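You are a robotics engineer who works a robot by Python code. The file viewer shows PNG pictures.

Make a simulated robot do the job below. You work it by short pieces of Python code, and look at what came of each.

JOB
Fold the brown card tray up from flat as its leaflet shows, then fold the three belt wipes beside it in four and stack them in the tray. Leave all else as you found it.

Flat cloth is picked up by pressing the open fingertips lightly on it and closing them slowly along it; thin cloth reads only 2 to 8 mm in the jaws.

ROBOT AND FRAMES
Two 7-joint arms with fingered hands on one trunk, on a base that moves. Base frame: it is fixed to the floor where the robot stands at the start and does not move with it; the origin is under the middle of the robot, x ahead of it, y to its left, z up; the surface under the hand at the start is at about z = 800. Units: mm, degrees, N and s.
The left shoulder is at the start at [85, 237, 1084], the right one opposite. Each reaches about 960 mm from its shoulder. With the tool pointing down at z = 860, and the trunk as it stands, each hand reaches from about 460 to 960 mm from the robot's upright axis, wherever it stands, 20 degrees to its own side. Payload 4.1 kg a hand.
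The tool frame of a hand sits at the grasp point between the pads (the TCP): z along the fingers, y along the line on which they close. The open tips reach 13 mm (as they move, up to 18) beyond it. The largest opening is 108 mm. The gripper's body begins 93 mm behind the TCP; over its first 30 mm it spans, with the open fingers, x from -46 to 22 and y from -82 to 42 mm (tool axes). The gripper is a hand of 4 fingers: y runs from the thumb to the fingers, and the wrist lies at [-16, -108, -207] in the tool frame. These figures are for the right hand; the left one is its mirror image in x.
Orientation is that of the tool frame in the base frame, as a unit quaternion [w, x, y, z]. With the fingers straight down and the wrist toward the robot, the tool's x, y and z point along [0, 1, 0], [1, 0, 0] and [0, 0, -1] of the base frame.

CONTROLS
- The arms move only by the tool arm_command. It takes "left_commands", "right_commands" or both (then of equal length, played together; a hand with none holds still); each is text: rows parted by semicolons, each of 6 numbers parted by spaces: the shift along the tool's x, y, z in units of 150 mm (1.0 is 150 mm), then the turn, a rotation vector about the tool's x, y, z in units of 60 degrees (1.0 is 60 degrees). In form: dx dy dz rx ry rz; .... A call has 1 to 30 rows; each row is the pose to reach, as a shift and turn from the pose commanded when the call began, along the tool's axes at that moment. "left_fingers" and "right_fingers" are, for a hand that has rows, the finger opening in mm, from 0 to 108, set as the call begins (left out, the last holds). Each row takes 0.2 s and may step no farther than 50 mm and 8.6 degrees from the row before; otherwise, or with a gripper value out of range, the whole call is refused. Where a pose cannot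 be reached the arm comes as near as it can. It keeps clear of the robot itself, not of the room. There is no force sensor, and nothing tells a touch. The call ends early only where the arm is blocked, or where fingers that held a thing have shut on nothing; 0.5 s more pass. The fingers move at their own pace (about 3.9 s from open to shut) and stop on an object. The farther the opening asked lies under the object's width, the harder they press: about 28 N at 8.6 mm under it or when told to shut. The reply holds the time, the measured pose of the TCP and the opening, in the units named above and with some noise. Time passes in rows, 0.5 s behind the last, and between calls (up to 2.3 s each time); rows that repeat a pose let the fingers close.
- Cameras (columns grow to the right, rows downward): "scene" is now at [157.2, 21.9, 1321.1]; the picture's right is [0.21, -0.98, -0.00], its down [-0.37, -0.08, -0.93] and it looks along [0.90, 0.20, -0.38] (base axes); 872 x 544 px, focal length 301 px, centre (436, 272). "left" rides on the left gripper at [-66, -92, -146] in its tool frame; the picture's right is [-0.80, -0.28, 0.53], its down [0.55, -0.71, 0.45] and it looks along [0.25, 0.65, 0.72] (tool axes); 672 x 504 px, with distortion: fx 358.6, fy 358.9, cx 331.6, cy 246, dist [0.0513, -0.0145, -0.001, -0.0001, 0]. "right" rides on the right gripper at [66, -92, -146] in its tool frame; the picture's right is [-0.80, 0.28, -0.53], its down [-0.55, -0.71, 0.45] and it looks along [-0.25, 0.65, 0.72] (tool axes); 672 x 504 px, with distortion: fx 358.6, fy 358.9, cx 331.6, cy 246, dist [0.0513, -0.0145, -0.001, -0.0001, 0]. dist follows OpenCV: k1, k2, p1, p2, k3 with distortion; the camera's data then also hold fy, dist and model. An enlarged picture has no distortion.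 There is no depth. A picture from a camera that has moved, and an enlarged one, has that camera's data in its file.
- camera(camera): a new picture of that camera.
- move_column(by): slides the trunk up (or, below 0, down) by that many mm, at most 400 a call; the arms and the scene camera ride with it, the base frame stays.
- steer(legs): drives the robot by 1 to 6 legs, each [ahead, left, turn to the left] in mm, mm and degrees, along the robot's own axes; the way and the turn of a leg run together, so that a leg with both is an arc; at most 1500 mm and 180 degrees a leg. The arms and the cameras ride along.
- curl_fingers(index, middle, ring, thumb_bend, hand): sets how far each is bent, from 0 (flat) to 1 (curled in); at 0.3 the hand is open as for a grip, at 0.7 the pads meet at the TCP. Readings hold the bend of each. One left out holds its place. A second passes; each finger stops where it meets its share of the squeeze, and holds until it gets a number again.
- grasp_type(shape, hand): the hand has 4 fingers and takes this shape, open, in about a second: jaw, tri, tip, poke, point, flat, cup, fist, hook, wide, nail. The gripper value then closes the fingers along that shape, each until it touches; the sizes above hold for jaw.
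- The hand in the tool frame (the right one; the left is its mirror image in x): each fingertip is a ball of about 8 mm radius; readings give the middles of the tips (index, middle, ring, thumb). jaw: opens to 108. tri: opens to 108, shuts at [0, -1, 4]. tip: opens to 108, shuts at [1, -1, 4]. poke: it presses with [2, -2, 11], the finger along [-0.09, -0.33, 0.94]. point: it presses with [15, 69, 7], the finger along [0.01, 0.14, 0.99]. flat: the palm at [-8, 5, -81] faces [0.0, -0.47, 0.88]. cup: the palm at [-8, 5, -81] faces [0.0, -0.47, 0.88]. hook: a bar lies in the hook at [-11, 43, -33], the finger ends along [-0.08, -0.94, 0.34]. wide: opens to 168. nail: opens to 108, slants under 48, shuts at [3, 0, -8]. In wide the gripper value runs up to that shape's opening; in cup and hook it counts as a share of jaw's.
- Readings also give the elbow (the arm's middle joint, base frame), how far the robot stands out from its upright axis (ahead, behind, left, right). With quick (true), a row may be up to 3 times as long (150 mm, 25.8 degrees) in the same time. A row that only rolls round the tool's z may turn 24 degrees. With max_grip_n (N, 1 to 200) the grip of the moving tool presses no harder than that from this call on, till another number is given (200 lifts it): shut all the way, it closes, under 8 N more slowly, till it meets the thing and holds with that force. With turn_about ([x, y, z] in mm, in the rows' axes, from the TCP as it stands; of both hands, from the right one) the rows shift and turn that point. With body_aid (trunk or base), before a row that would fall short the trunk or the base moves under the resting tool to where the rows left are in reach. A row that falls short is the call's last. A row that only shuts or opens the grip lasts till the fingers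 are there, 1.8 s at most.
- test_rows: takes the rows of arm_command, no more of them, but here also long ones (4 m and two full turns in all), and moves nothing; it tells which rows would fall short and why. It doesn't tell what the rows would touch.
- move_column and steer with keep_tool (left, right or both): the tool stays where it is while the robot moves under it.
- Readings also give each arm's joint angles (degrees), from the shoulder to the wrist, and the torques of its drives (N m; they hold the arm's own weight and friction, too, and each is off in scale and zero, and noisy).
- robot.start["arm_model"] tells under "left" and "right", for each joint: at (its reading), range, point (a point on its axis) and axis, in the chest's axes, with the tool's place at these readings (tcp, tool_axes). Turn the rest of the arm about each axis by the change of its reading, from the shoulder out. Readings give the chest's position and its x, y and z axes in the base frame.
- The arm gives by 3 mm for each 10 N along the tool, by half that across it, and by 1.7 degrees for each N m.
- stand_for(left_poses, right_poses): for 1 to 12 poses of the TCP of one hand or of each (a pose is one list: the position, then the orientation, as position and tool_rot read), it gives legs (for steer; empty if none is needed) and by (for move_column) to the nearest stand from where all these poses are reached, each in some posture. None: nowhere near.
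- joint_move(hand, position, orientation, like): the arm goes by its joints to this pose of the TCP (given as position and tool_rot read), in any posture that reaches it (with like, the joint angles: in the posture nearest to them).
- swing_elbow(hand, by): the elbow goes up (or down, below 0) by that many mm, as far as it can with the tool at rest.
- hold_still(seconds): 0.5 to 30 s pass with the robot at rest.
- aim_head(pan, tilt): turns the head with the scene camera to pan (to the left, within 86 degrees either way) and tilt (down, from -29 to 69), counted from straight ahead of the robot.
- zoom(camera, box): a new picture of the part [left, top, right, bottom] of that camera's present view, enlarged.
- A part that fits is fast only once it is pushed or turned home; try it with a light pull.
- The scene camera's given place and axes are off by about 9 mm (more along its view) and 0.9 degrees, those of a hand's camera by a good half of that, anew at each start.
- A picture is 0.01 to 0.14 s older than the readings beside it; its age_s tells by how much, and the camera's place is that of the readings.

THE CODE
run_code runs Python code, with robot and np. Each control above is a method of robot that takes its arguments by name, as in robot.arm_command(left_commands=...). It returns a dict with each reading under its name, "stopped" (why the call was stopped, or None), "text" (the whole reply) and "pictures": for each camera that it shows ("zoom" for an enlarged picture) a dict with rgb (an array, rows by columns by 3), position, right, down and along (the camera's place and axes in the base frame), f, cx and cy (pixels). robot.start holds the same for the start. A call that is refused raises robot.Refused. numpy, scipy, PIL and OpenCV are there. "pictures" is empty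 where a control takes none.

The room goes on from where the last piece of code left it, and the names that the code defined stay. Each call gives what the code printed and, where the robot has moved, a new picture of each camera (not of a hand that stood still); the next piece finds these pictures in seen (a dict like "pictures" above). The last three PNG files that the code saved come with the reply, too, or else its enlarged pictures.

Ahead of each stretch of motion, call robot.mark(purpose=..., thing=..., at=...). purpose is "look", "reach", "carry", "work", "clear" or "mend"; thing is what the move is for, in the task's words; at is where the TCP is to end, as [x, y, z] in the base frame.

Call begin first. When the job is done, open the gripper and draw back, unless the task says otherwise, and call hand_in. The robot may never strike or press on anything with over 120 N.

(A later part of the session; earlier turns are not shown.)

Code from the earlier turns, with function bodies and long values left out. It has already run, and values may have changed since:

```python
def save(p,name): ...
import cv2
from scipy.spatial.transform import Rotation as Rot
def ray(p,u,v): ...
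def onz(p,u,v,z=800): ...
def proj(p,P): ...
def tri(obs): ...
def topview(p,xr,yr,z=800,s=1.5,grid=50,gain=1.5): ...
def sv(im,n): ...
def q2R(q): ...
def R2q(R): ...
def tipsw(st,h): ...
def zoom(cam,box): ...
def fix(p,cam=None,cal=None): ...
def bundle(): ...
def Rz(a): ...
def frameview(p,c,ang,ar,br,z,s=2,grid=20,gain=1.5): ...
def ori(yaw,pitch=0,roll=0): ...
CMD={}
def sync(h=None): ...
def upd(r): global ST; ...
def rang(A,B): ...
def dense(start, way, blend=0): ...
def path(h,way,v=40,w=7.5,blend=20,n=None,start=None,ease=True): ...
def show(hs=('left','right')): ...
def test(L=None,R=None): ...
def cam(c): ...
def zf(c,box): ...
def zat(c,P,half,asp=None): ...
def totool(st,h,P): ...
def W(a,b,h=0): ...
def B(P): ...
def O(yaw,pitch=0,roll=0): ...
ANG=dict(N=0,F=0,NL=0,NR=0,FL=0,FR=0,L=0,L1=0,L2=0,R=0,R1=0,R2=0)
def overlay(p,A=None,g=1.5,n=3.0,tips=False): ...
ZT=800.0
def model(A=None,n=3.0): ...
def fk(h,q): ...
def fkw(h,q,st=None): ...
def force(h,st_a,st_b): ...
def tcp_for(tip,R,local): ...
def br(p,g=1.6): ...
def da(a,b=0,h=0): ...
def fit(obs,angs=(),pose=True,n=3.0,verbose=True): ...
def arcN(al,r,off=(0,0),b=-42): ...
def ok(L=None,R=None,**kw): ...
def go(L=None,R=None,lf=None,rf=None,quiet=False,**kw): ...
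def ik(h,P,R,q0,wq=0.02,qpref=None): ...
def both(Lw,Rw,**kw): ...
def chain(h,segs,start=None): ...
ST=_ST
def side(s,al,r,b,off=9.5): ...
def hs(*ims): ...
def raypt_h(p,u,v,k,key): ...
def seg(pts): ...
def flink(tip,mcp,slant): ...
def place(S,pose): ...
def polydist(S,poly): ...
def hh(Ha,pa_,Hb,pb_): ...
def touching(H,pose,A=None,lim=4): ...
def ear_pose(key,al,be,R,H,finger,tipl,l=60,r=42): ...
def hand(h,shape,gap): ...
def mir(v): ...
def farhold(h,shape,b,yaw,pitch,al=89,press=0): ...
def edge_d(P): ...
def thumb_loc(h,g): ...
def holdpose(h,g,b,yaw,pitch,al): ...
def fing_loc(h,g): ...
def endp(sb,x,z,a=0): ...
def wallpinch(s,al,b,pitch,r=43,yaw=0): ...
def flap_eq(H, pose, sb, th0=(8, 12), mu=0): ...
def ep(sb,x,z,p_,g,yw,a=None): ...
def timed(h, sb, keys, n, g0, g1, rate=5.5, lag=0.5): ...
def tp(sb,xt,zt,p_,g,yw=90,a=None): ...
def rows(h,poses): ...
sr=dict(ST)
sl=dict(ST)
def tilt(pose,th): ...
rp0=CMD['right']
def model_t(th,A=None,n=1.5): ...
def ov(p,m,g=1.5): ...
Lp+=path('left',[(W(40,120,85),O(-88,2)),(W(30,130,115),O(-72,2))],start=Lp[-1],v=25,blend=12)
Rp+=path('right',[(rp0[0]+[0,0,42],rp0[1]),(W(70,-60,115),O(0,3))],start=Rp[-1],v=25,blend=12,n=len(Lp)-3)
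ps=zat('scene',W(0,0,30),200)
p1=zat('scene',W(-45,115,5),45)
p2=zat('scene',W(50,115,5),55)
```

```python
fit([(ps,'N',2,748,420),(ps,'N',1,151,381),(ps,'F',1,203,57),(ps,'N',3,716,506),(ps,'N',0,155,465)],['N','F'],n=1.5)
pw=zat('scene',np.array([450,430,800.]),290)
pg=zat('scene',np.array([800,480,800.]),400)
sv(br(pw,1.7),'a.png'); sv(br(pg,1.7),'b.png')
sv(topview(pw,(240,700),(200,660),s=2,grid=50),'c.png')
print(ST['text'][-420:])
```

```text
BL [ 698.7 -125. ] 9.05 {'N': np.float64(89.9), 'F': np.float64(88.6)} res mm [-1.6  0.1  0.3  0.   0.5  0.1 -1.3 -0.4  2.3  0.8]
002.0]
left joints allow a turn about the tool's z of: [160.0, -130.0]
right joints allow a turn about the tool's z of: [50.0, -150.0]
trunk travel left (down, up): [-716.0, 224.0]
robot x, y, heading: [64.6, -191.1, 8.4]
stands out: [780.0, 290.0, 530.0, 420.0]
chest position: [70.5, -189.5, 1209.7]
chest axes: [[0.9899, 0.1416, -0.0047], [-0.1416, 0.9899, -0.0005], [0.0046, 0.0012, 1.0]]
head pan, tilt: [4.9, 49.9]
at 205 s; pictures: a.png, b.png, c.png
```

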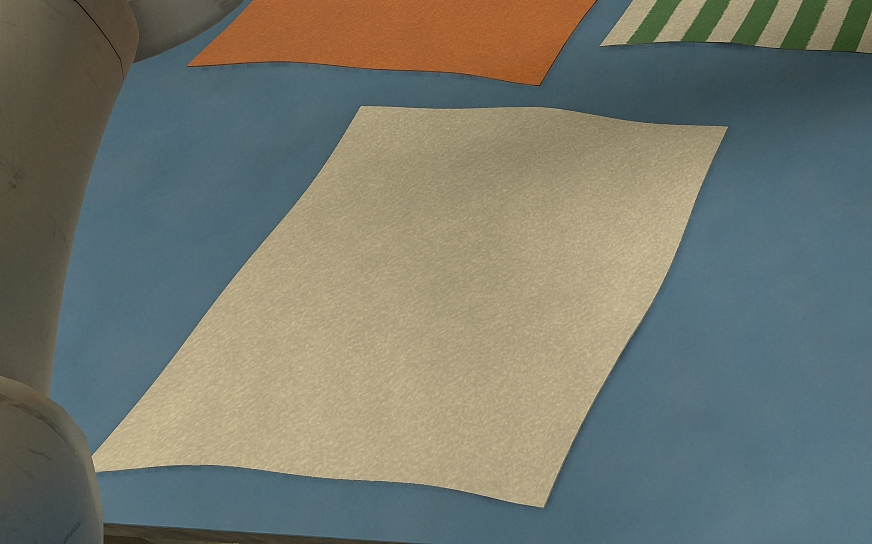

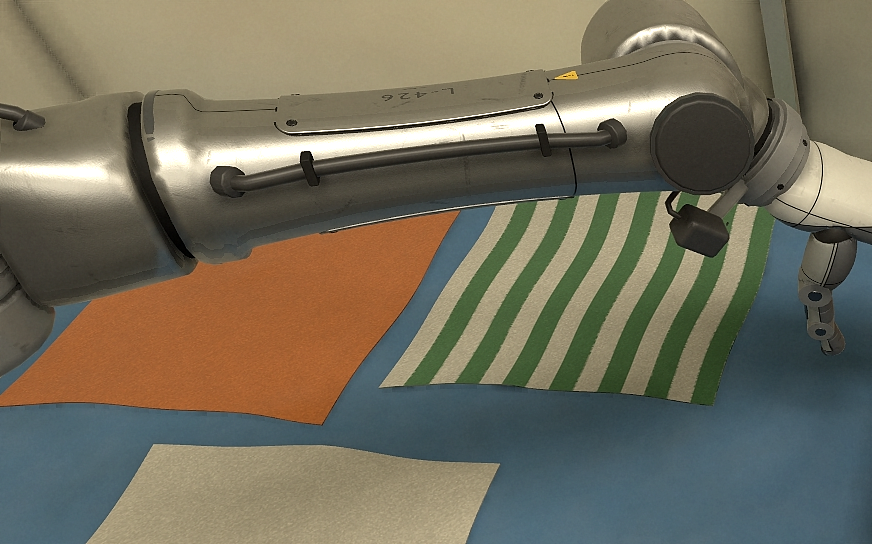

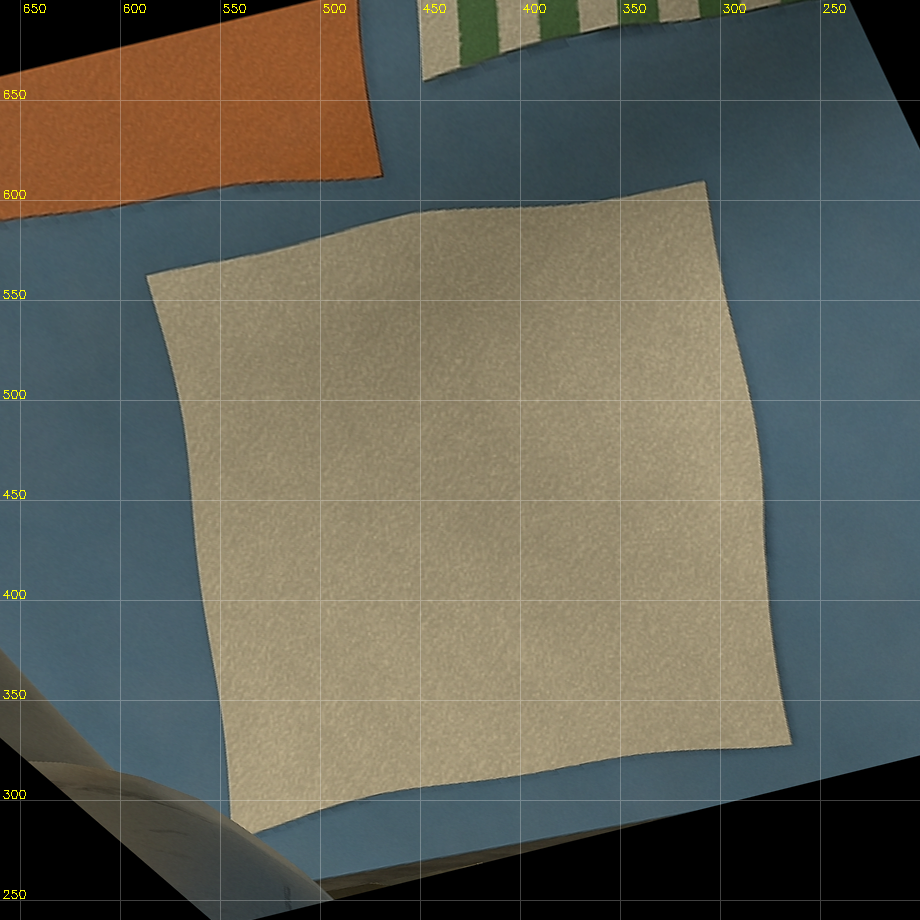

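```python
def RB():
    x,y,hd=ST['robot x, y, heading']; return np.array([x,y,0.]),hd
def rel(ah,lf,z):
    p,hd=RB(); return p+Rz(hd)@np.array([ah,lf,z],float)
p0,hd=RB()
for ah in (400,430,460,490,720):
    for h,lf in (('left',175),('right',-55),('left',115),('right',-115)):
        s=[]
        for z,pt in ((812,0),(900,0),(900,-15)):
            q,e=ik(h,rel(ah,lf,z),ori(hd,pt),[30,25,-30,110,20,-80,40])
            s.append((q.astype(int).tolist(),float(e)))
        print(ah,h,lf,s)
# corners
def corners(p,uv,z=802): return np.array([onz(p,u,v,z) for u,v in uv])
cw=corners(pw,[(545,507),(728,127),(361,106)]); print(cw.round(1))
print(corners(pg,[(713,404),(380,387),(323,424),(0,406)]).round(1))
```

```text
400 left 175 [([-2, 28, -44, 141, -10, -95, 48], 0.0), ([-1, -23, -17, 144, -32, -109, -10], 8.4), ([27, 41, -41, 144, 42, -115, 73], 32.3)]
400 right -55 [([7, 15, -59, 132, -20, -104, 55], 0.0), ([5, -7, -47, 137, -31, -115, 27], 0.0), ([48, 34, -68, 144, 40, -115, 100], 5.3)]
400 left 115 [([3, 21, -52, 138, -16, -100, 52], 0.0), ([3, -3, -39, 144, -26, -115, 21], 0.0), ([38, 39, -56, 144, 41, -115, 88], 23.4)]
400 right -115 [([3, 21, -52, 137, -16, -100, 51], 0.0), ([3, -3, -39, 144, -26, -115, 22], 0.0), ([38, 39, -56, 144, 41, -115, 87], 22.2)]
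430 left 175 [([1, 28, -42, 138, -7, -95, 48], 0.0), ([4, -4, -23, 144, -18, -113, 11], 0.1), ([26, 40, -40, 144, 37, -115, 71], 10.9)]
430 right -55 [([10, 15, -56, 129, -16, -103, 55], 0.0), ([46, 34, -76, 144, 15, -115, 96], 0.9), ([45, 33, -63, 141, 38, -115, 94], 0.0)]
430 left 115 [([6, 21, -49, 135, -12, -100, 52], 0.0), ([7, -1, -36, 141, -21, -115, 25], 0.0), ([37, 38, -54, 144, 36, -115, 84], 2.6)]
430 right -115 [([6, 21, -50, 134, -12, -99, 51], 0.0), ([8, 0, -36, 140, -20, -115, 26], 0.0), ([36, 38, -54, 144, 36, -115, 84], 1.2)]
460 left 175 [([5, 27, -40, 135, -3, -94, 48], 0.0), ([14, 26, -36, 144, 4, -112, 48], 0.0), ([27, 38, -38, 141, 34, -115, 67], 0.0)]
460 right -55 [([13, 14, -53, 126, -12, -101, 55], 0.0), ([38, 29, -65, 139, 11, -115, 82], 0.1), ([43, 30, -58, 135, 36, -115, 86], 0.0)]
460 left 115 [([9, 21, -47, 131, -9, -98, 51], 0.0), ([22, 25, -48, 141, 2, -115, 59], 0.0), ([36, 36, -50, 139, 35, -115, 78], 0.0)]
460 right -115 [([9, 21, -47, 131, -8, -98, 51], 0.0), ([21, 22, -46, 141, 1, -115, 56], 0.0), ([35, 35, -49, 139, 35, -115, 77], 0.0)]
490 left 175 [([9, 27, -38, 131, 0, -93, 48], 0.0), ([18, 27, -35, 140, 7, -109, 49], 0.0), ([28, 35, -35, 136, 33, -115, 62], 0.0)]
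490 right -55 [([16, 14, -50, 122, -9, -100, 54], 0.0), ([26, 14, -49, 131, -2, -115, 57], 0.1), ([42, 27, -53, 130, 34, -115, 79], 0.0)]
490 left 115 [([12, 21, -45, 127, -5, -97, 51], 0.0), ([22, 20, -42, 136, 1, -113, 52], 0.0), ([35, 32, -45, 134, 34, -115, 72], 0.0)]
490 right -115 [([13, 21, -45, 127, -5, -97, 51], 0.0), ([22, 20, -42, 136, 1, -113, 52], 0.0), ([35, 32, -45, 134, 33, -115, 71], 0.0)]
720 left 175 [([34, 23, -33, 91, 14, -77, 42], 0.0), ([40, 25, -30, 98, 19, -88, 42], 0.0), ([47, 24, -29, 87, 31, -98, 39], 0.0)]
720 right -55 [([40, 12, -40, 83, 8, -79, 49], 0.0), ([46, 14, -37, 91, 13, -90, 49], 0.0), ([53, 12, -34, 80, 26, -98, 45], 0.0)]
720 left 115 [([37, 18, -37, 88, 11, -79, 46], 0.0), ([42, 20, -34, 95, 16, -90, 46], 0.0), ([50, 18, -31, 85, 29, -98, 42], 0.0)]
720 right -115 [([37, 18, -37, 88, 11, -78, 46], 0.0), ([43, 19, -34, 95, 16, -89, 45], 0.0), ([50, 18, -32, 84, 29, -98, 42], 0.0)]
[[327.9 262.  802. ]
 [607.7 305.7 802. ]
 [560.8 583.9 802. ]]
[[706.5 168.9 802. ]
 [659.  445.5 802. ]
 [611.6 466.1 802. ]
 [566.1 736.7 802. ]]
at 205 s; pictures: none, as the robot has not moved
```

```python
TT=dict(c=np.array([427.,-411.]),ang=10.0)
def UV(P): 
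    P=np.atleast_2d(P); return ((P[:,:2]-TT['c'])@Rz(TT['ang'])[:2,:2]).round(0)
pa=zf('scene',[130,360,330,485]); sv(br(pa,3),'a.png')
pb=seen['scene']; 
old=fix(robot.start['pictures']['scene'],'scene') if 'pictures' in robot.start else None
sv(br(old,1.8),'b.png')
print(UV(np.array([[911,912],[257,547],[444,423],[64.6,-191]])))
```

```text
[[ 7.060e+02  1.219e+03]
 [-1.000e+00  9.730e+02]
 [ 1.620e+02  8.180e+02]
 [-3.190e+02  2.800e+02]]
at 205 s; pictures: a.png, b.png
```

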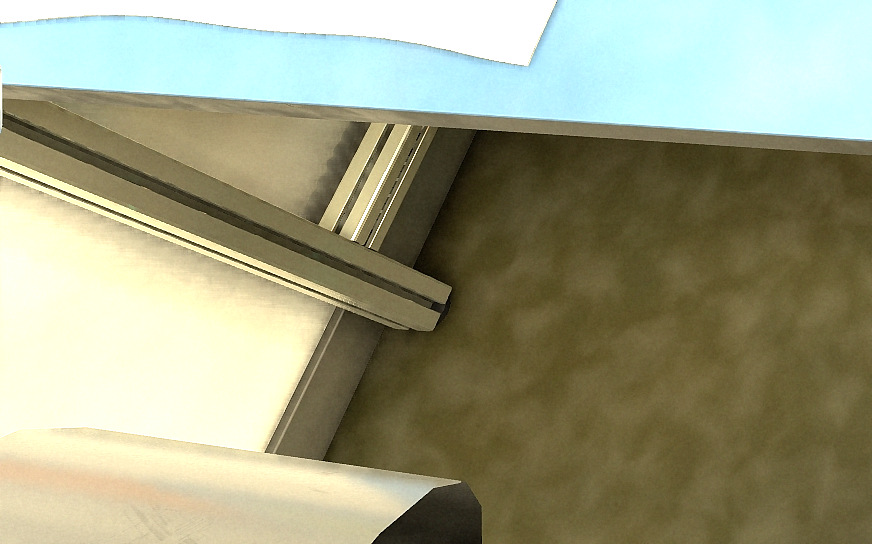

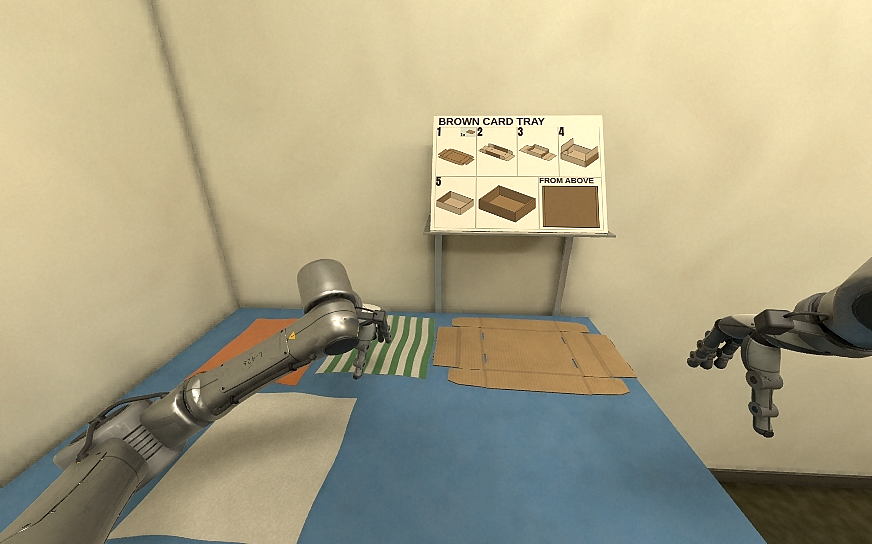

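```python
print('skirting',UV(np.array([onz(pa,472,135,0),onz(pa,327,458,0)])),'leg',UV(onz(pa,447,305,0)))
def mk(c,ang): return dict(c=np.array(c,float),ang=float(ang))
def C(cw,a,b,h=0): return np.array([cw['c'][0],cw['c'][1],ZT+h])+Rz(cw['ang'])@np.array([a,b,0.])
def CB(cw,P): return (np.atleast_2d(P)-np.array([cw['c'][0],cw['c'][1],ZT]))@Rz(cw['ang'])
def OC(cw,yaw=0,pitch=0,roll=0): return ori(cw['ang']+yaw,pitch,roll)
CWH=mk((cw[0,:2]+cw[2,:2])/2,9.1); print(CWH, CB(CWH,cw).round(1))
OFF=95
Lr=(rel(505,OFF+118,895),ori(hd,3)); Rr=(rel(505,OFF-118,895),ori(hd,3))
for h,p_ in (('left',Lr),('right',Rr)):
    q,e=ik(h,*p_,[25,20,-40,130,5,-105,50]); P,R,pts,axs=fkw(h,q); print(h,q,e,((pts-p0)@Rz(hd)).round()[[0,3,5]])
print(ok([Lr],[Rr]))
```

```text
skirting [[ 207. 1228.]
 [ -84. 1221.]] leg [[  47. 1173.]]
{'c': array([444.39125645, 422.9599378 ]), 'ang': 9.1} [[-140.5 -140.5    2. ]
 [ 142.7 -141.6    2. ]
 [ 140.5  140.5    2. ]]
left [  14.   31.  -30.  139.    8. -101.   46.] 0.0 [[  73.  167. 1210.]
 [ 196.  417.  891.]
 [ 386.  228. 1098.]]
right [  27.   11.  -51.  126.   -6. -111.   57.] 0.0 [[  71. -165. 1210.]
 [ 270. -273.  880.]
 [ 386.  -41. 1095.]]
(True, ['every row is in reach'])
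at 205 s; pictures: scene
```

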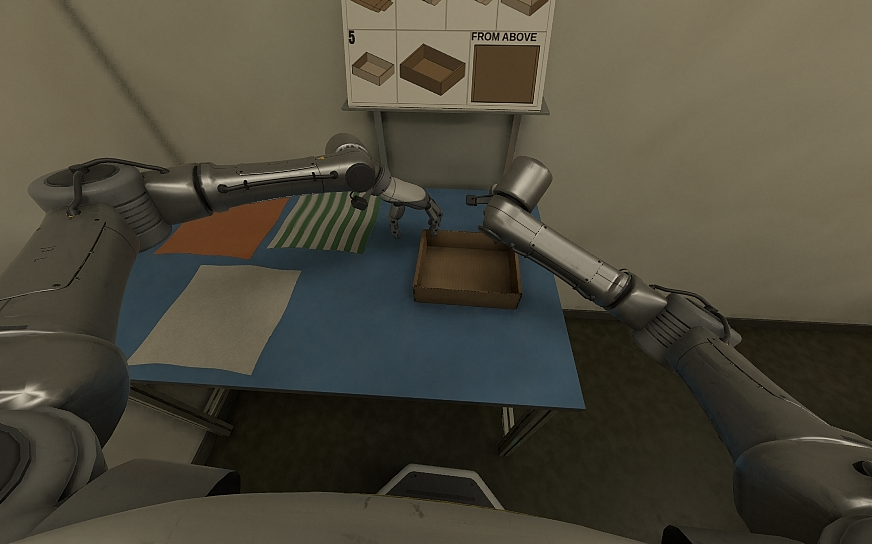

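```python
OFF=155
Lr=(rel(505,OFF+118,890),ori(hd,2)); Rr=(rel(505,OFF-118,895),ori(hd,2))
Lp,Rp=both([Lr],[(rel(600,10,912),ori(hd,3)),Rr],v=40,w=8,blend=30)
print(len(Lp),ok(Lp,Rp))
tgt=C(CWH,-610,-OFF); d=(tgt-p0)@Rz(hd); print(tgt,d,UV(tgt))
robot.mark(purpose='reach',thing='white belt wipe',at=C(CWH,-105,-118,95).round().tolist())
go(Lp,Rp)
print(ST['text'][-330:])
```

```text
10 (True, ['every row is in reach'])
[-133.41666524  173.43437673  800.        ] [-142.64012262  389.55064748  800.        ] [[-450.  673.]]
TEXT: ["left joints allow a turn about the tool's z of: [260.0, -80.0]", "right joints allow a turn about the tool's z of: [0.0, -280.0]"]
left pos [523.8 154.2 889.3] err [-0.5  1.5 -0.7] aerr 0.4 gap 70.2 q [30.9, 73.6, -60.3, 140.9, 19.1, -73.0, 82.8] elb [195.0, 419.0, 1118.0]
   tips [[-9.5, 43.4, 4.9], [10.2, 42.9, 4.3], [26.9, 42.9, -0.4], [4.8, -42.9, 2.7]] tq [12.75, 12.52, 7.94, 4.53, -1.4, 0.25, 0.01]
right pos [558.4 -82.  895.7] err [-0.4 -1.3  0.7] aerr 0.4 gap 69.5 q [40.2, 13.5, -63.1, 122.2, 4.2, -113.2, 75.7] elb [440.0, -410.0, 931.0]
   tips [[9.0, 42.7, 4.5], [-9.5, 43.4, 4.2], [-27.7, 43.3, 0.0], [-5.0, -43.3, 2.8]] tq [15.61, -0.77, 7.55, 4.13, -2.14, 0.18, 0.23]
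w a turn about the tool's z of: [0.0, -280.0]
trunk travel left (down, up): [-716.0, 224.0]
robot x, y, heading: [64.6, -191.1, 8.4]
stands out: [580.0, 290.0, 650.0, 340.0]
chest position: [68.4, -188.5, 1210.1]
chest axes: [[0.9899, 0.1417, -0.0031], [-0.1417, 0.9899, -0.0016], [0.0028, 0.002, 1.0]]
head pan, tilt: [4.9, 49.9]
at 208 s; pictures: scene, right, left
```

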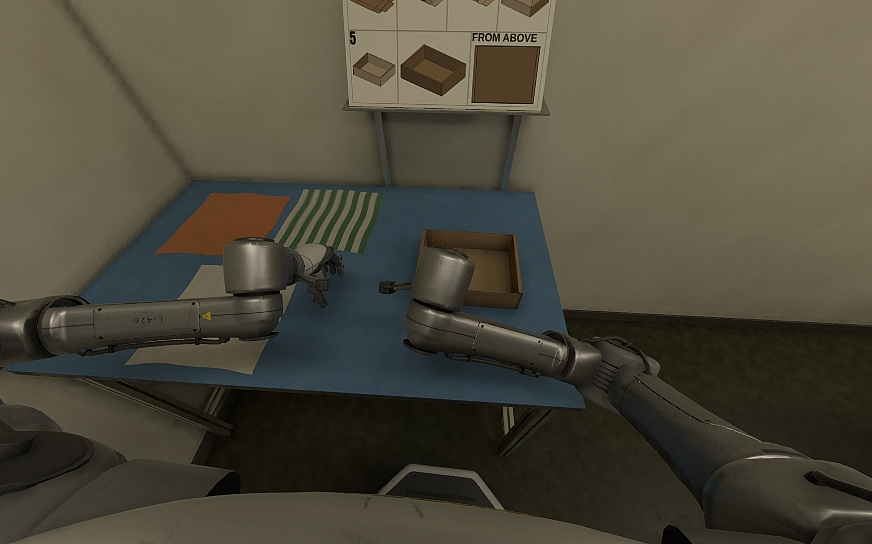

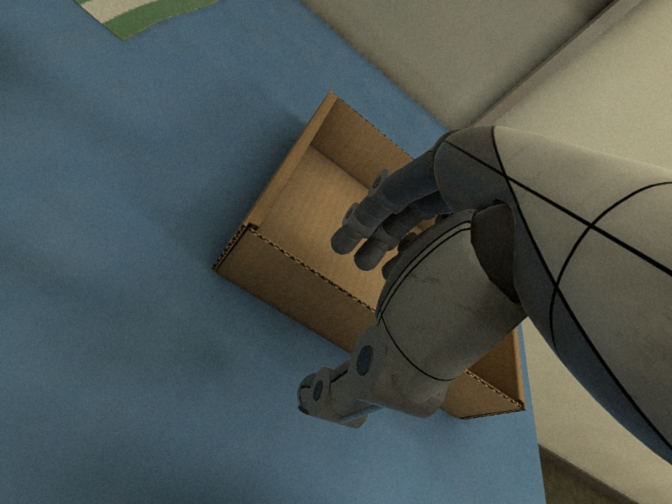

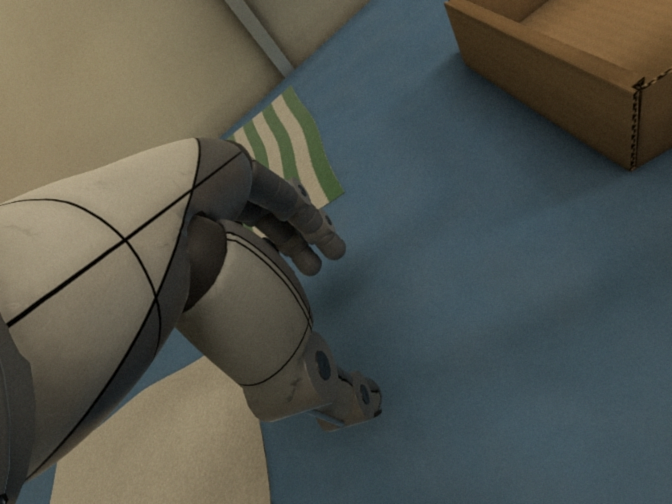

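```python
for q2 in (70,50,40,30,20,10):
    q,e=ik('left',*CMD['left'],[14,q2,-30,139,8,-101,46],wq=np.array([0,.3,0,0,0,0,0]))
    P,R,pts,axs=fkw('left',q); print(q,e,((pts-p0)@Rz(hd)).round()[[3,5]].tolist())
print((np.array(ST['left_elbow'])-p0)@Rz(hd))
pg=zat('scene',np.array([800,480,800.]),420); sv(br(pg,1.7),'a.png')
```

```text
[ 27.  70. -54. 140.  21. -76.  78.] 0.0 [[213.0, 580.0, 1091.0], [391.0, 290.0, 1093.0]]
[ 12.  50. -30. 139.  20. -89.  56.] 0.0 [[172.0, 520.0, 964.0], [390.0, 292.0, 1092.0]]
[ 10.  40. -23. 139.  17. -94.  46.] 0.0 [[167.0, 474.0, 919.0], [389.0, 290.0, 1098.0]]
[  8.  30. -17. 138.  14. -99.  35.] 0.0 [[157.0, 421.0, 881.0], [389.0, 291.0, 1093.0]]
[   8.   20.  -12.  137.    9. -102.   25.] 0.0 [[159.0, 363.0, 856.0], [389.0, 288.0, 1093.0]]
[   9.   10.   -6.  136.    4. -105.   14.] 0.0 [[165.0, 301.0, 842.0], [390.0, 289.0, 1094.0]]
[ 218.12636794  584.50582342 1118.        ]
at 208 s; pictures: a.png
```

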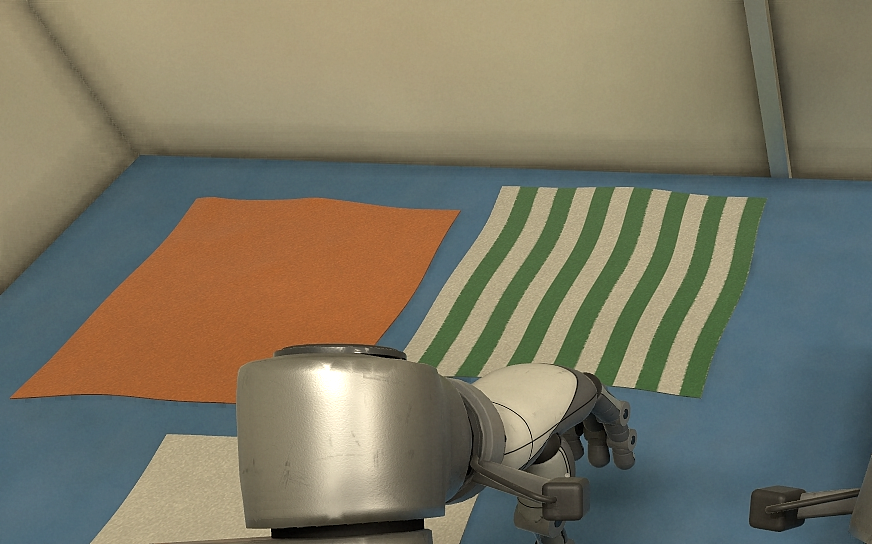

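```python
cg=corners(pg,[(702,397),(766,198),(502,186),(460,210),(197,198),(10,398)]); print(cg.round(1))
r=upd(robot.swing_elbow(hand='left',by=-255)); print(r['left_elbow'],r['stands out'],r['left_joint angles'],r['left_position'])
if r['stands out'][2]<490:
    r=upd(robot.steer(legs=[[float(d[0]),float(d[1]),0.8]])); sync()
    print(r['text'][-400:]); show()
    print(CB(CWH,ST['left_position']).round(1),CB(CWH,ST['right_position']).round(1))
```

```text
[[706.  167.6 802. ]
 [984.3 212.2 802. ]
 [938.5 489.3 802. ]
 [891.2 510.2 802. ]
 [844.8 787.7 802. ]
 [563.7 745.  802. ]]
[161.0, 220.0, 867.0] [580.0, 290.0, 470.0, 340.0] [7.6, 25.2, -13.8, 138.2, 12.1, -100.6, 29.6] [523.5, 155.3, 889.2]
13.2, 75.6]
right_joint torques: [15.64, -1.26, 6.52, 4.45, -2.32, 0.07, 0.27]
right_elbow: [245.0, -41.0, 930.0]
trunk travel left (down, up): [-716.0, 224.0]
robot x, y, heading: [-135.7, 173.7, 8.7]
stands out: [580.0, 290.0, 470.0, 350.0]
chest position: [-129.3, 174.7, 1209.1]
chest axes: [[0.9879, 0.1549, -0.0034], [-0.1549, 0.9879, 0.0002], [0.0034, 0.0003, 1.0]]
head pan, tilt: [4.9, 49.9]
left pos [321.9 523.9 889.7] err [0. 0. 0.] aerr 0.0 gap 70.2 q [7.8, 25.1, -14.2, 138.1, 11.8, -100.7, 29.7] elb [-41.0, 586.0, 867.0]
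   tips [[-9.5, 43.4, 4.9], [10.2, 42.9, 4.3], [26.9, 42.9, -0.4], [4.8, -42.9, 2.7]] tq [10.26, 6.52, 4.49, 7.35, -0.93, 0.8, 0.02]
right pos [359.6 287.4 895. ] err [0. 0. 0.] aerr 0.0 gap 69.5 q [40.2, 13.6, -63.0, 122.3, 4.3, -113.2, 75.6] elb [245.0, -41.0, 930.0]
   tips [[9.0, 42.7, 4.5], [-9.5, 43.4, 4.2], [-27.7, 43.3, 0.0], [-5.0, -43.3, 2.8]] tq [15.64, -1.26, 6.52, 4.45, -2.32, 0.07, 0.27]
[[-105.   119.    89.7]] [[-105.2 -120.4   95. ]]
at 213 s; pictures: scene, right, left
```

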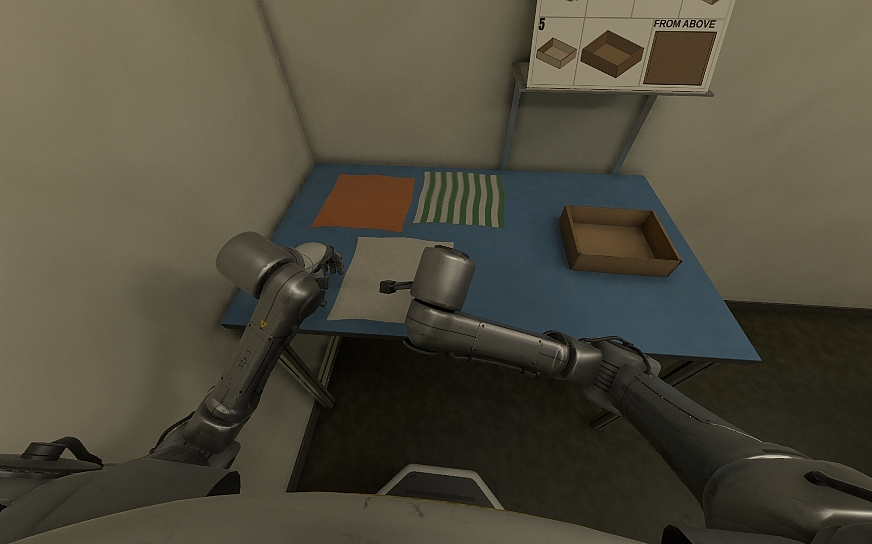

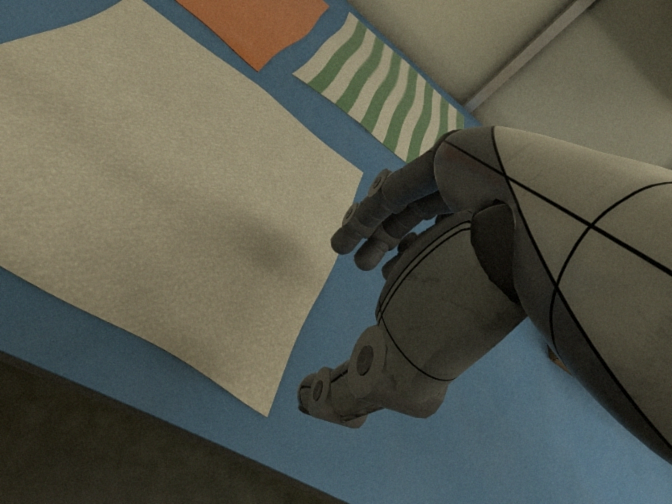

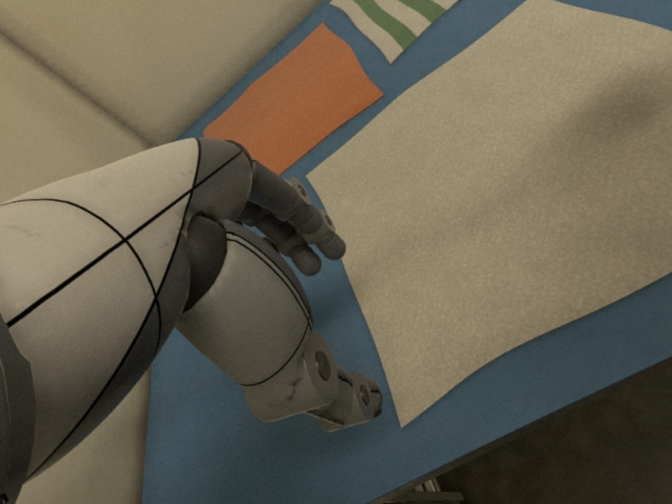

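```python
pl=cam('left'); pr=cam('right'); ps=cam('scene')
print('NR',CB(CWH,onz(pr,268,416,802)).round(1),'NL',CB(CWH,onz(pl,402,427,802)).round(1))
for nm,o in (('FR',[(pr,363,172),(pl,541,0)]),('FL',[(pr,143,0),(pl,306,175)])):
    pass
a=zat('left',C(CWH,-135,135,2),45); b=zat('right',C(CWH,-135,-135,2),45)
sv(hs(br(a,1.6),br(b,1.6)),'a.png')
def tv(p,cw,ar=(-190,190),br_=(-190,190),h=2,s=2,g=1.6,grid=20):
    A,Bq=np.meshgrid(np.arange(ar[1],ar[0],-1/s),np.arange(br_[1],br_[0],-1/s),indexing='ij')
    P=np.array([cw['c'][0],cw['c'][1],ZT+h])+np.stack([A.ravel(),Bq.ravel(),0*A.ravel()],-1)@Rz(cw['ang']).T
    uv=np.nan_to_num(proj(p,P),nan=-10).reshape(A.shape+(2,)).astype(np.float32)
    im=np.clip(cv2.remap(p['rgb'],uv[...,0]-.5,uv[...,1]-.5,cv2.INTER_CUBIC).astype(float)*g,0,255).astype(np.uint8); o=im.copy()
    for x in range(int(np.ceil(ar[0]/grid)*grid),int(ar[1]),grid):
        r_=int(round((ar[1]-x)*s)); cv2.line(o,(0,r_),(im.shape[1],r_),(255,255,255),1)
    for y in range(int(np.ceil(br_[0]/grid)*grid),int(br_[1]),grid):
        c_=int(round((br_[1]-y)*s)); cv2.line(o,(c_,0),(c_,im.shape[0]),(255,255,255),1)
    im=cv2.addWeighted(o,0.18,im,0.82,0)
    for x in range(int(np.ceil(ar[0]/grid)*grid),int(ar[1]),grid): cv2.putText(im,str(x),(2,int((ar[1]-x)*s)+3),0,0.35,(255,255,0),1)
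    for y in range(int(np.ceil(br_[0]/grid)*grid),int(br_[1]),grid): cv2.putText(im,str(y),(int((br_[1]-y)*s)-12,10),0,0.35,(255,255,0),1)
    return im
sv(hs(tv(pl,CWH),tv(pr,CWH)),'b.png')
sv(tv(zat('scene',C(CWH,0,0,0),230),CWH),'c.png')
```

```text
NR [[-139.2 -139.9    2. ]] NL [[-141.6  141.9    2. ]]
at 213 s; pictures: a.png, b.png, c.png
```

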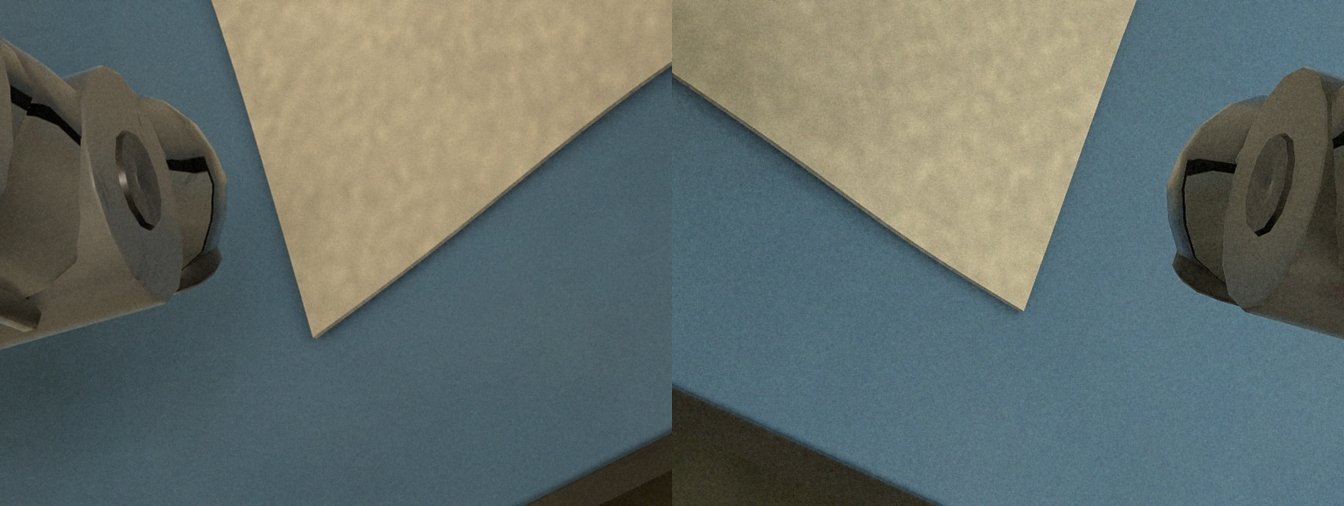

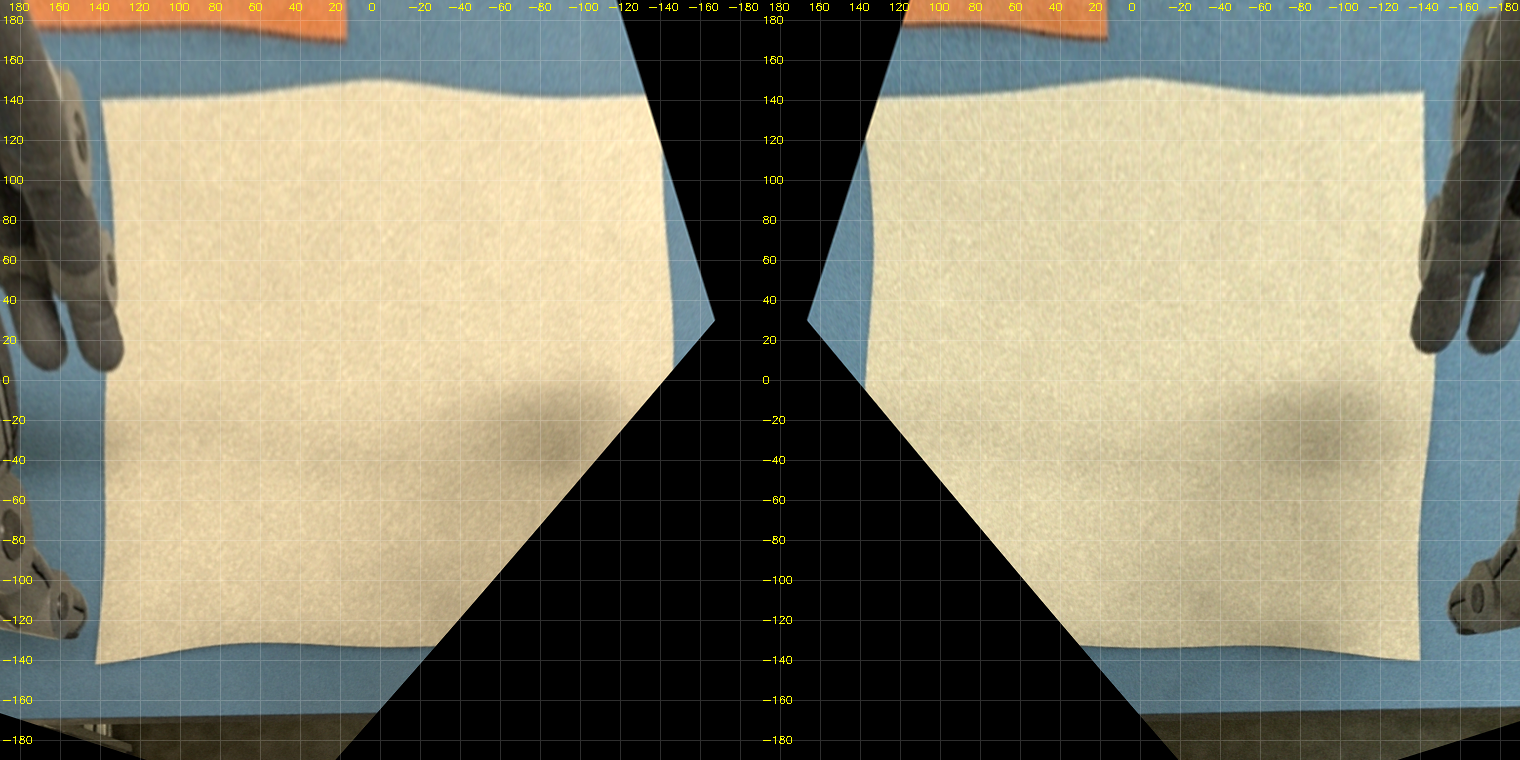

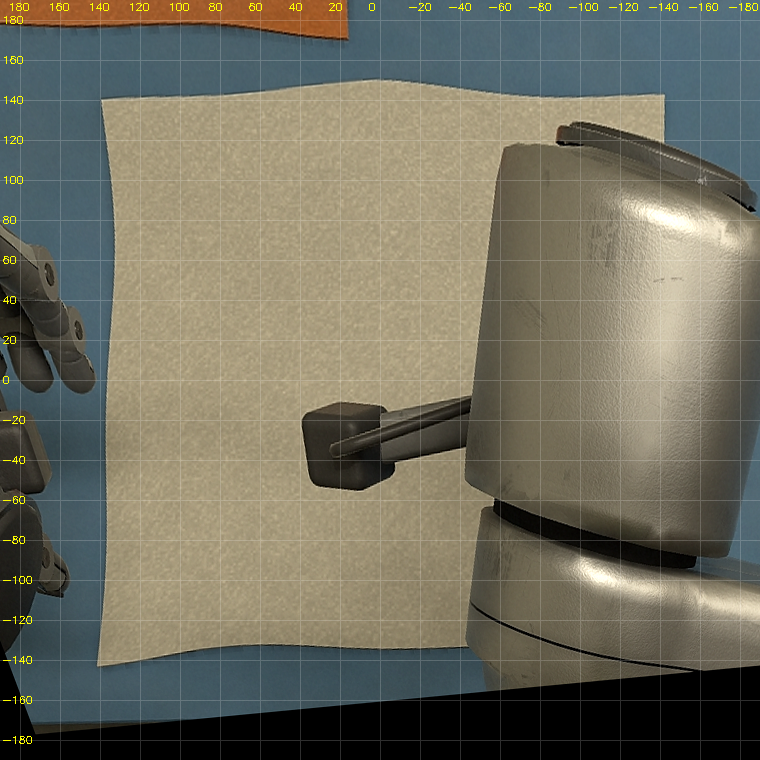

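```python
def off(h): return np.array(ST[h+'_position'])-CMD[h][0]
def room(): print('elbows',UV(np.array([ST['left_elbow'],ST['right_elbow']])).tolist(),ST['left_elbow'][2],ST['right_elbow'][2],'stands out',ST['stands out'])
G0=50
aL=-137+3+G0/2+8; 
Lg=(C(CWH,aL,120,26),OC(CWH,0,1)); Rg=(C(CWH,aL,-120,26),OC(CWH,0,1))
Lp,Rp=both([Lg],[Rg],v=20)
robot.mark(purpose='reach',thing='white belt wipe, near corners',at=C(CWH,aL,-120,11).round().tolist())
go(Lp,Rp,lf=G0,rf=G0); room()
sl=dict(ST); sr=dict(ST)
oL,oR=off('left'),off('right')
Lq=[(C(CWH,aL,120,h)-oL*[1,1,1],Lg[1]) for h in (19,14,11.5,10.5)]; Rq=[(C(CWH,aL,-120,h)-oR,Rg[1]) for h in (19,14,11.5,10.5)]
go(Lq,Rq)
print(force('left',sl,ST),force('right',sr,ST))
print(CB(CWH,tipsw(ST,'left')).round(1),CB(CWH,tipsw(ST,'right')).round(1))
a=zat('left',C(CWH,aL,120,8),75); b=zat('right',C(CWH,aL,-120,8),75)
sv(hs(br(a,1.6),br(b,1.6)),'a.png')
```

```text
TEXT: ["left joints allow a turn about the tool's z of: [260.0, -40.0]", "right joints allow a turn about the tool's z of: [20.0, -280.0]"]
left pos [324.8 526.8 825.9] err [-0.9  1.3 -0.1] aerr 0.2 gap 49.7 q [2.3, 24.0, -16.3, 131.0, 8.3, -89.5, 28.0] elb [-78.0, 574.0, 858.0]
   tips [[-9.1, 32.3, 3.3], [10.2, 31.7, 5.0], [27.3, 33.6, 0.4], [2.5, -32.7, 3.2]] tq [9.18, 5.68, 4.42, 8.54, -1.11, 0.92, 0.06]
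right pos [363.3 289.2 826.2] err [-0.3  0.7  0.2] aerr 0.2 gap 49.7 q [35.9, 15.3, -66.9, 115.5, 1.5, -103.2, 77.4] elb [224.0, -61.0, 913.0]
   tips [[9.2, 31.6, 3.8], [-8.5, 31.5, 3.9], [-26.8, 33.4, 0.3], [-3.3, -33.1, 2.4]] tq [13.92, -0.06, 7.45, 5.08, -2.48, 0.12, 0.25]
elbows [[-326.0, 1058.0], [-139.0, 380.0]] 858.0 913.0 stands out [580.0, 290.0, 460.0, 360.0]
TEXT: ["left joints allow a turn about the tool's z of: [260.0, -40.0]", "right joints allow a turn about the tool's z of: [20.0, -280.0]"]
left pos [325.8 525.2 813.4] err [-0.8  1.   2.8] aerr 0.2 gap 49.9 q [1.6, 23.5, -17.0, 129.3, 7.3, -87.4, 27.8] elb [-82.0, 570.0, 856.0]
   tips [[-9.1, 32.3, 3.3], [10.2, 31.7, 5.0], [27.3, 33.6, 0.4], [2.5, -32.7, 3.2]] tq [7.26, 4.79, 2.21, 5.96, 0.0, 0.34, 0.09]
right pos [362.9 288.4 814. ] err [-1.1  0.6  3.7] aerr 0.2 gap 49.9 q [35.0, 15.6, -67.5, 114.3, 0.7, -101.3, 77.6] elb [219.0, -65.0, 910.0]
   tips [[9.2, 31.6, 3.8], [-8.5, 31.5, 3.9], [-26.8, 33.4, 0.3], [-3.3, -33.1, 2.4]] tq [11.24, 0.11, 5.98, 3.37, -1.23, -0.03, 0.14]
[-0.5  2.   7.5] [ 1.  -0.4  6.6]
[[ -68.6  110.5   10.8]
 [ -69.1  129.8    9. ]
 [ -67.2  146.9   13.6]
 [-133.6  122.3    9.6]] [[ -70.1 -110.6   10.8]
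 [ -70.1 -128.4   10.7]
 [ -68.2 -146.6   14.3]
 [-134.8 -123.4   11. ]]
at 215 s; pictures: scene, right, left, a.png
```

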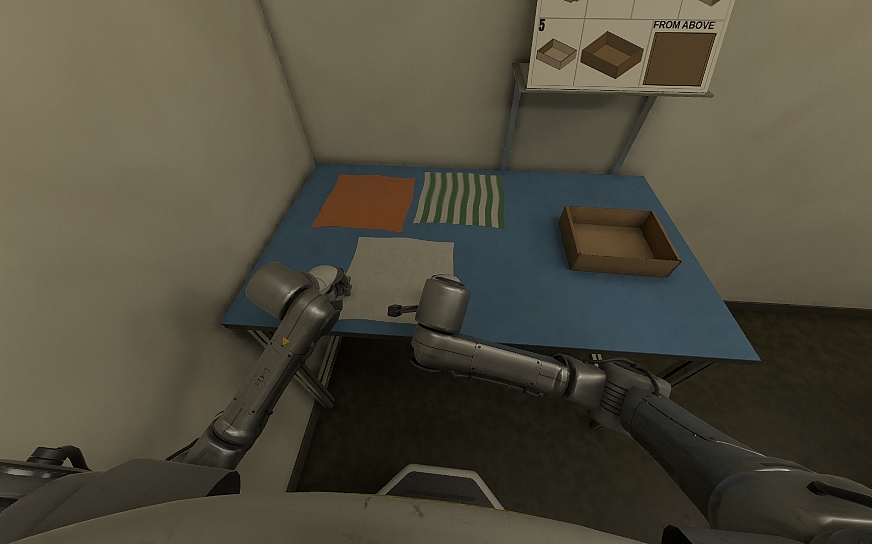

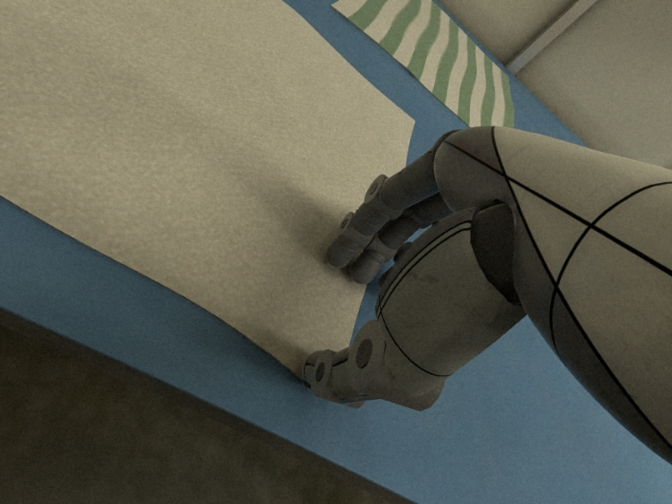

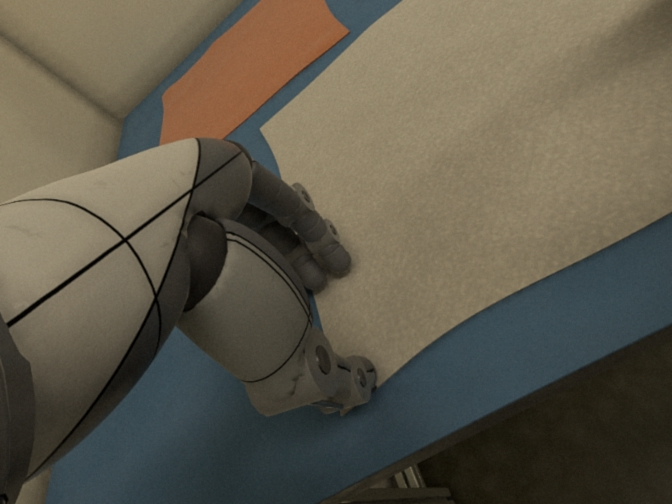

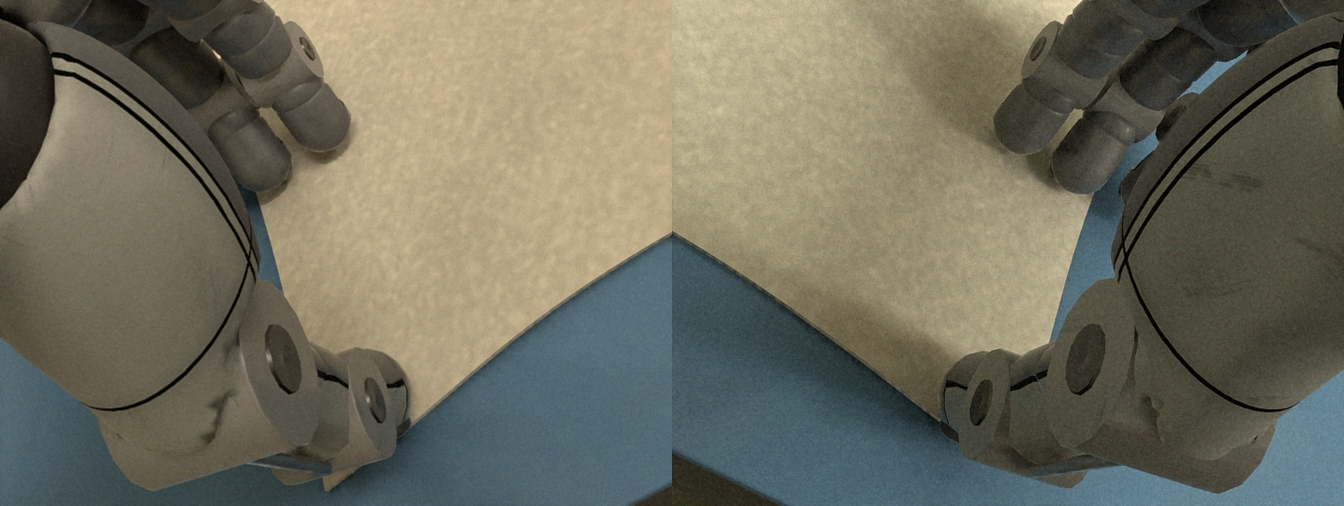

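```python
def closing(h,R1,dvec,g0,n,rate=5.4,dz=0):
    P,R=CMD[h]; out=[]
    for i in range(1,n+1):
        f=min(1,max(0,(i-0.3)*rate/g0)); t=min(1,i/2)
        out.append((P+np.array(dvec)*f+[0,0,dz*t],R@Rot.from_rotvec(Rot.from_matrix(R.T@R1).as_rotvec()*t).as_matrix()))
    return out
dv=Rz(CWH['ang'])@np.array([22.,0,0])
Lp=closing('left',OC(CWH,0,-0.5),dv,50,10,dz=-0.3); Rp=closing('right',OC(CWH,0,-0.5),dv,50,10,dz=-0.3)
robot.mark(purpose='reach',thing='white belt wipe, near corners',at=Rp[-1][0].round().tolist())
go(Lp,Rp,lf=0,rf=0)
print(force('left',sl,ST),force('right',sr,ST))
print(CB(CWH,tipsw(ST,'left')).round(1),CB(CWH,tipsw(ST,'right')).round(1))
a=zat('left',ST['left_position'],90); b=zat('right',ST['right_position'],90)
sv(hs(br(a,1.6),br(b,1.6)),'a.png')
```

```text
TEXT: ["left joints allow a turn about the tool's z of: [250.0, -40.0]", "right joints allow a turn about the tool's z of: [30.0, -270.0]"]
left pos [347.1 528.1 813.9] err [-1.2  0.5  3.6] aerr 0.3 gap 5.3 q [5.6, 23.5, -16.4, 125.6, 9.8, -89.0, 27.7] elb [-55.0, 573.0, 860.0]
   tips [[-9.8, 13.0, 4.6], [9.7, 2.2, 5.7], [26.4, 2.7, 0.3], [0.8, -19.7, 4.1]] tq [8.61, 5.21, 2.45, 5.06, -0.3, 0.68, 0.04]
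right pos [386.8 291.7 814.3] err [1.1 0.4 4.3] aerr 0.6 gap 18.2 q [36.6, 15.2, -65.0, 110.8, 3.3, -99.4, 76.2] elb [228.0, -59.0, 916.0]
   tips [[9.7, 6.8, 4.5], [-10.2, 14.1, 3.9], [-26.8, -0.2, 0.9], [-2.2, -30.2, 2.9]] tq [11.05, -0.71, 3.89, 3.85, 0.29, 0.11, 0.11]
[-3.7  0.4  9.3] [ 6.1 -1.7  9.6]
[[-66.5 109.4   9.2]
 [-77.3 128.9   8.2]
 [-76.7 145.6  13.5]
 [-99.2 120.1  10. ]] [[ -70.8 -110.8    9.8]
 [ -63.6 -130.7   10.4]
 [ -77.9 -147.3   13.4]
 [-107.8 -122.6   11.4]]
at 218 s; pictures: scene, right, left, a.png
```

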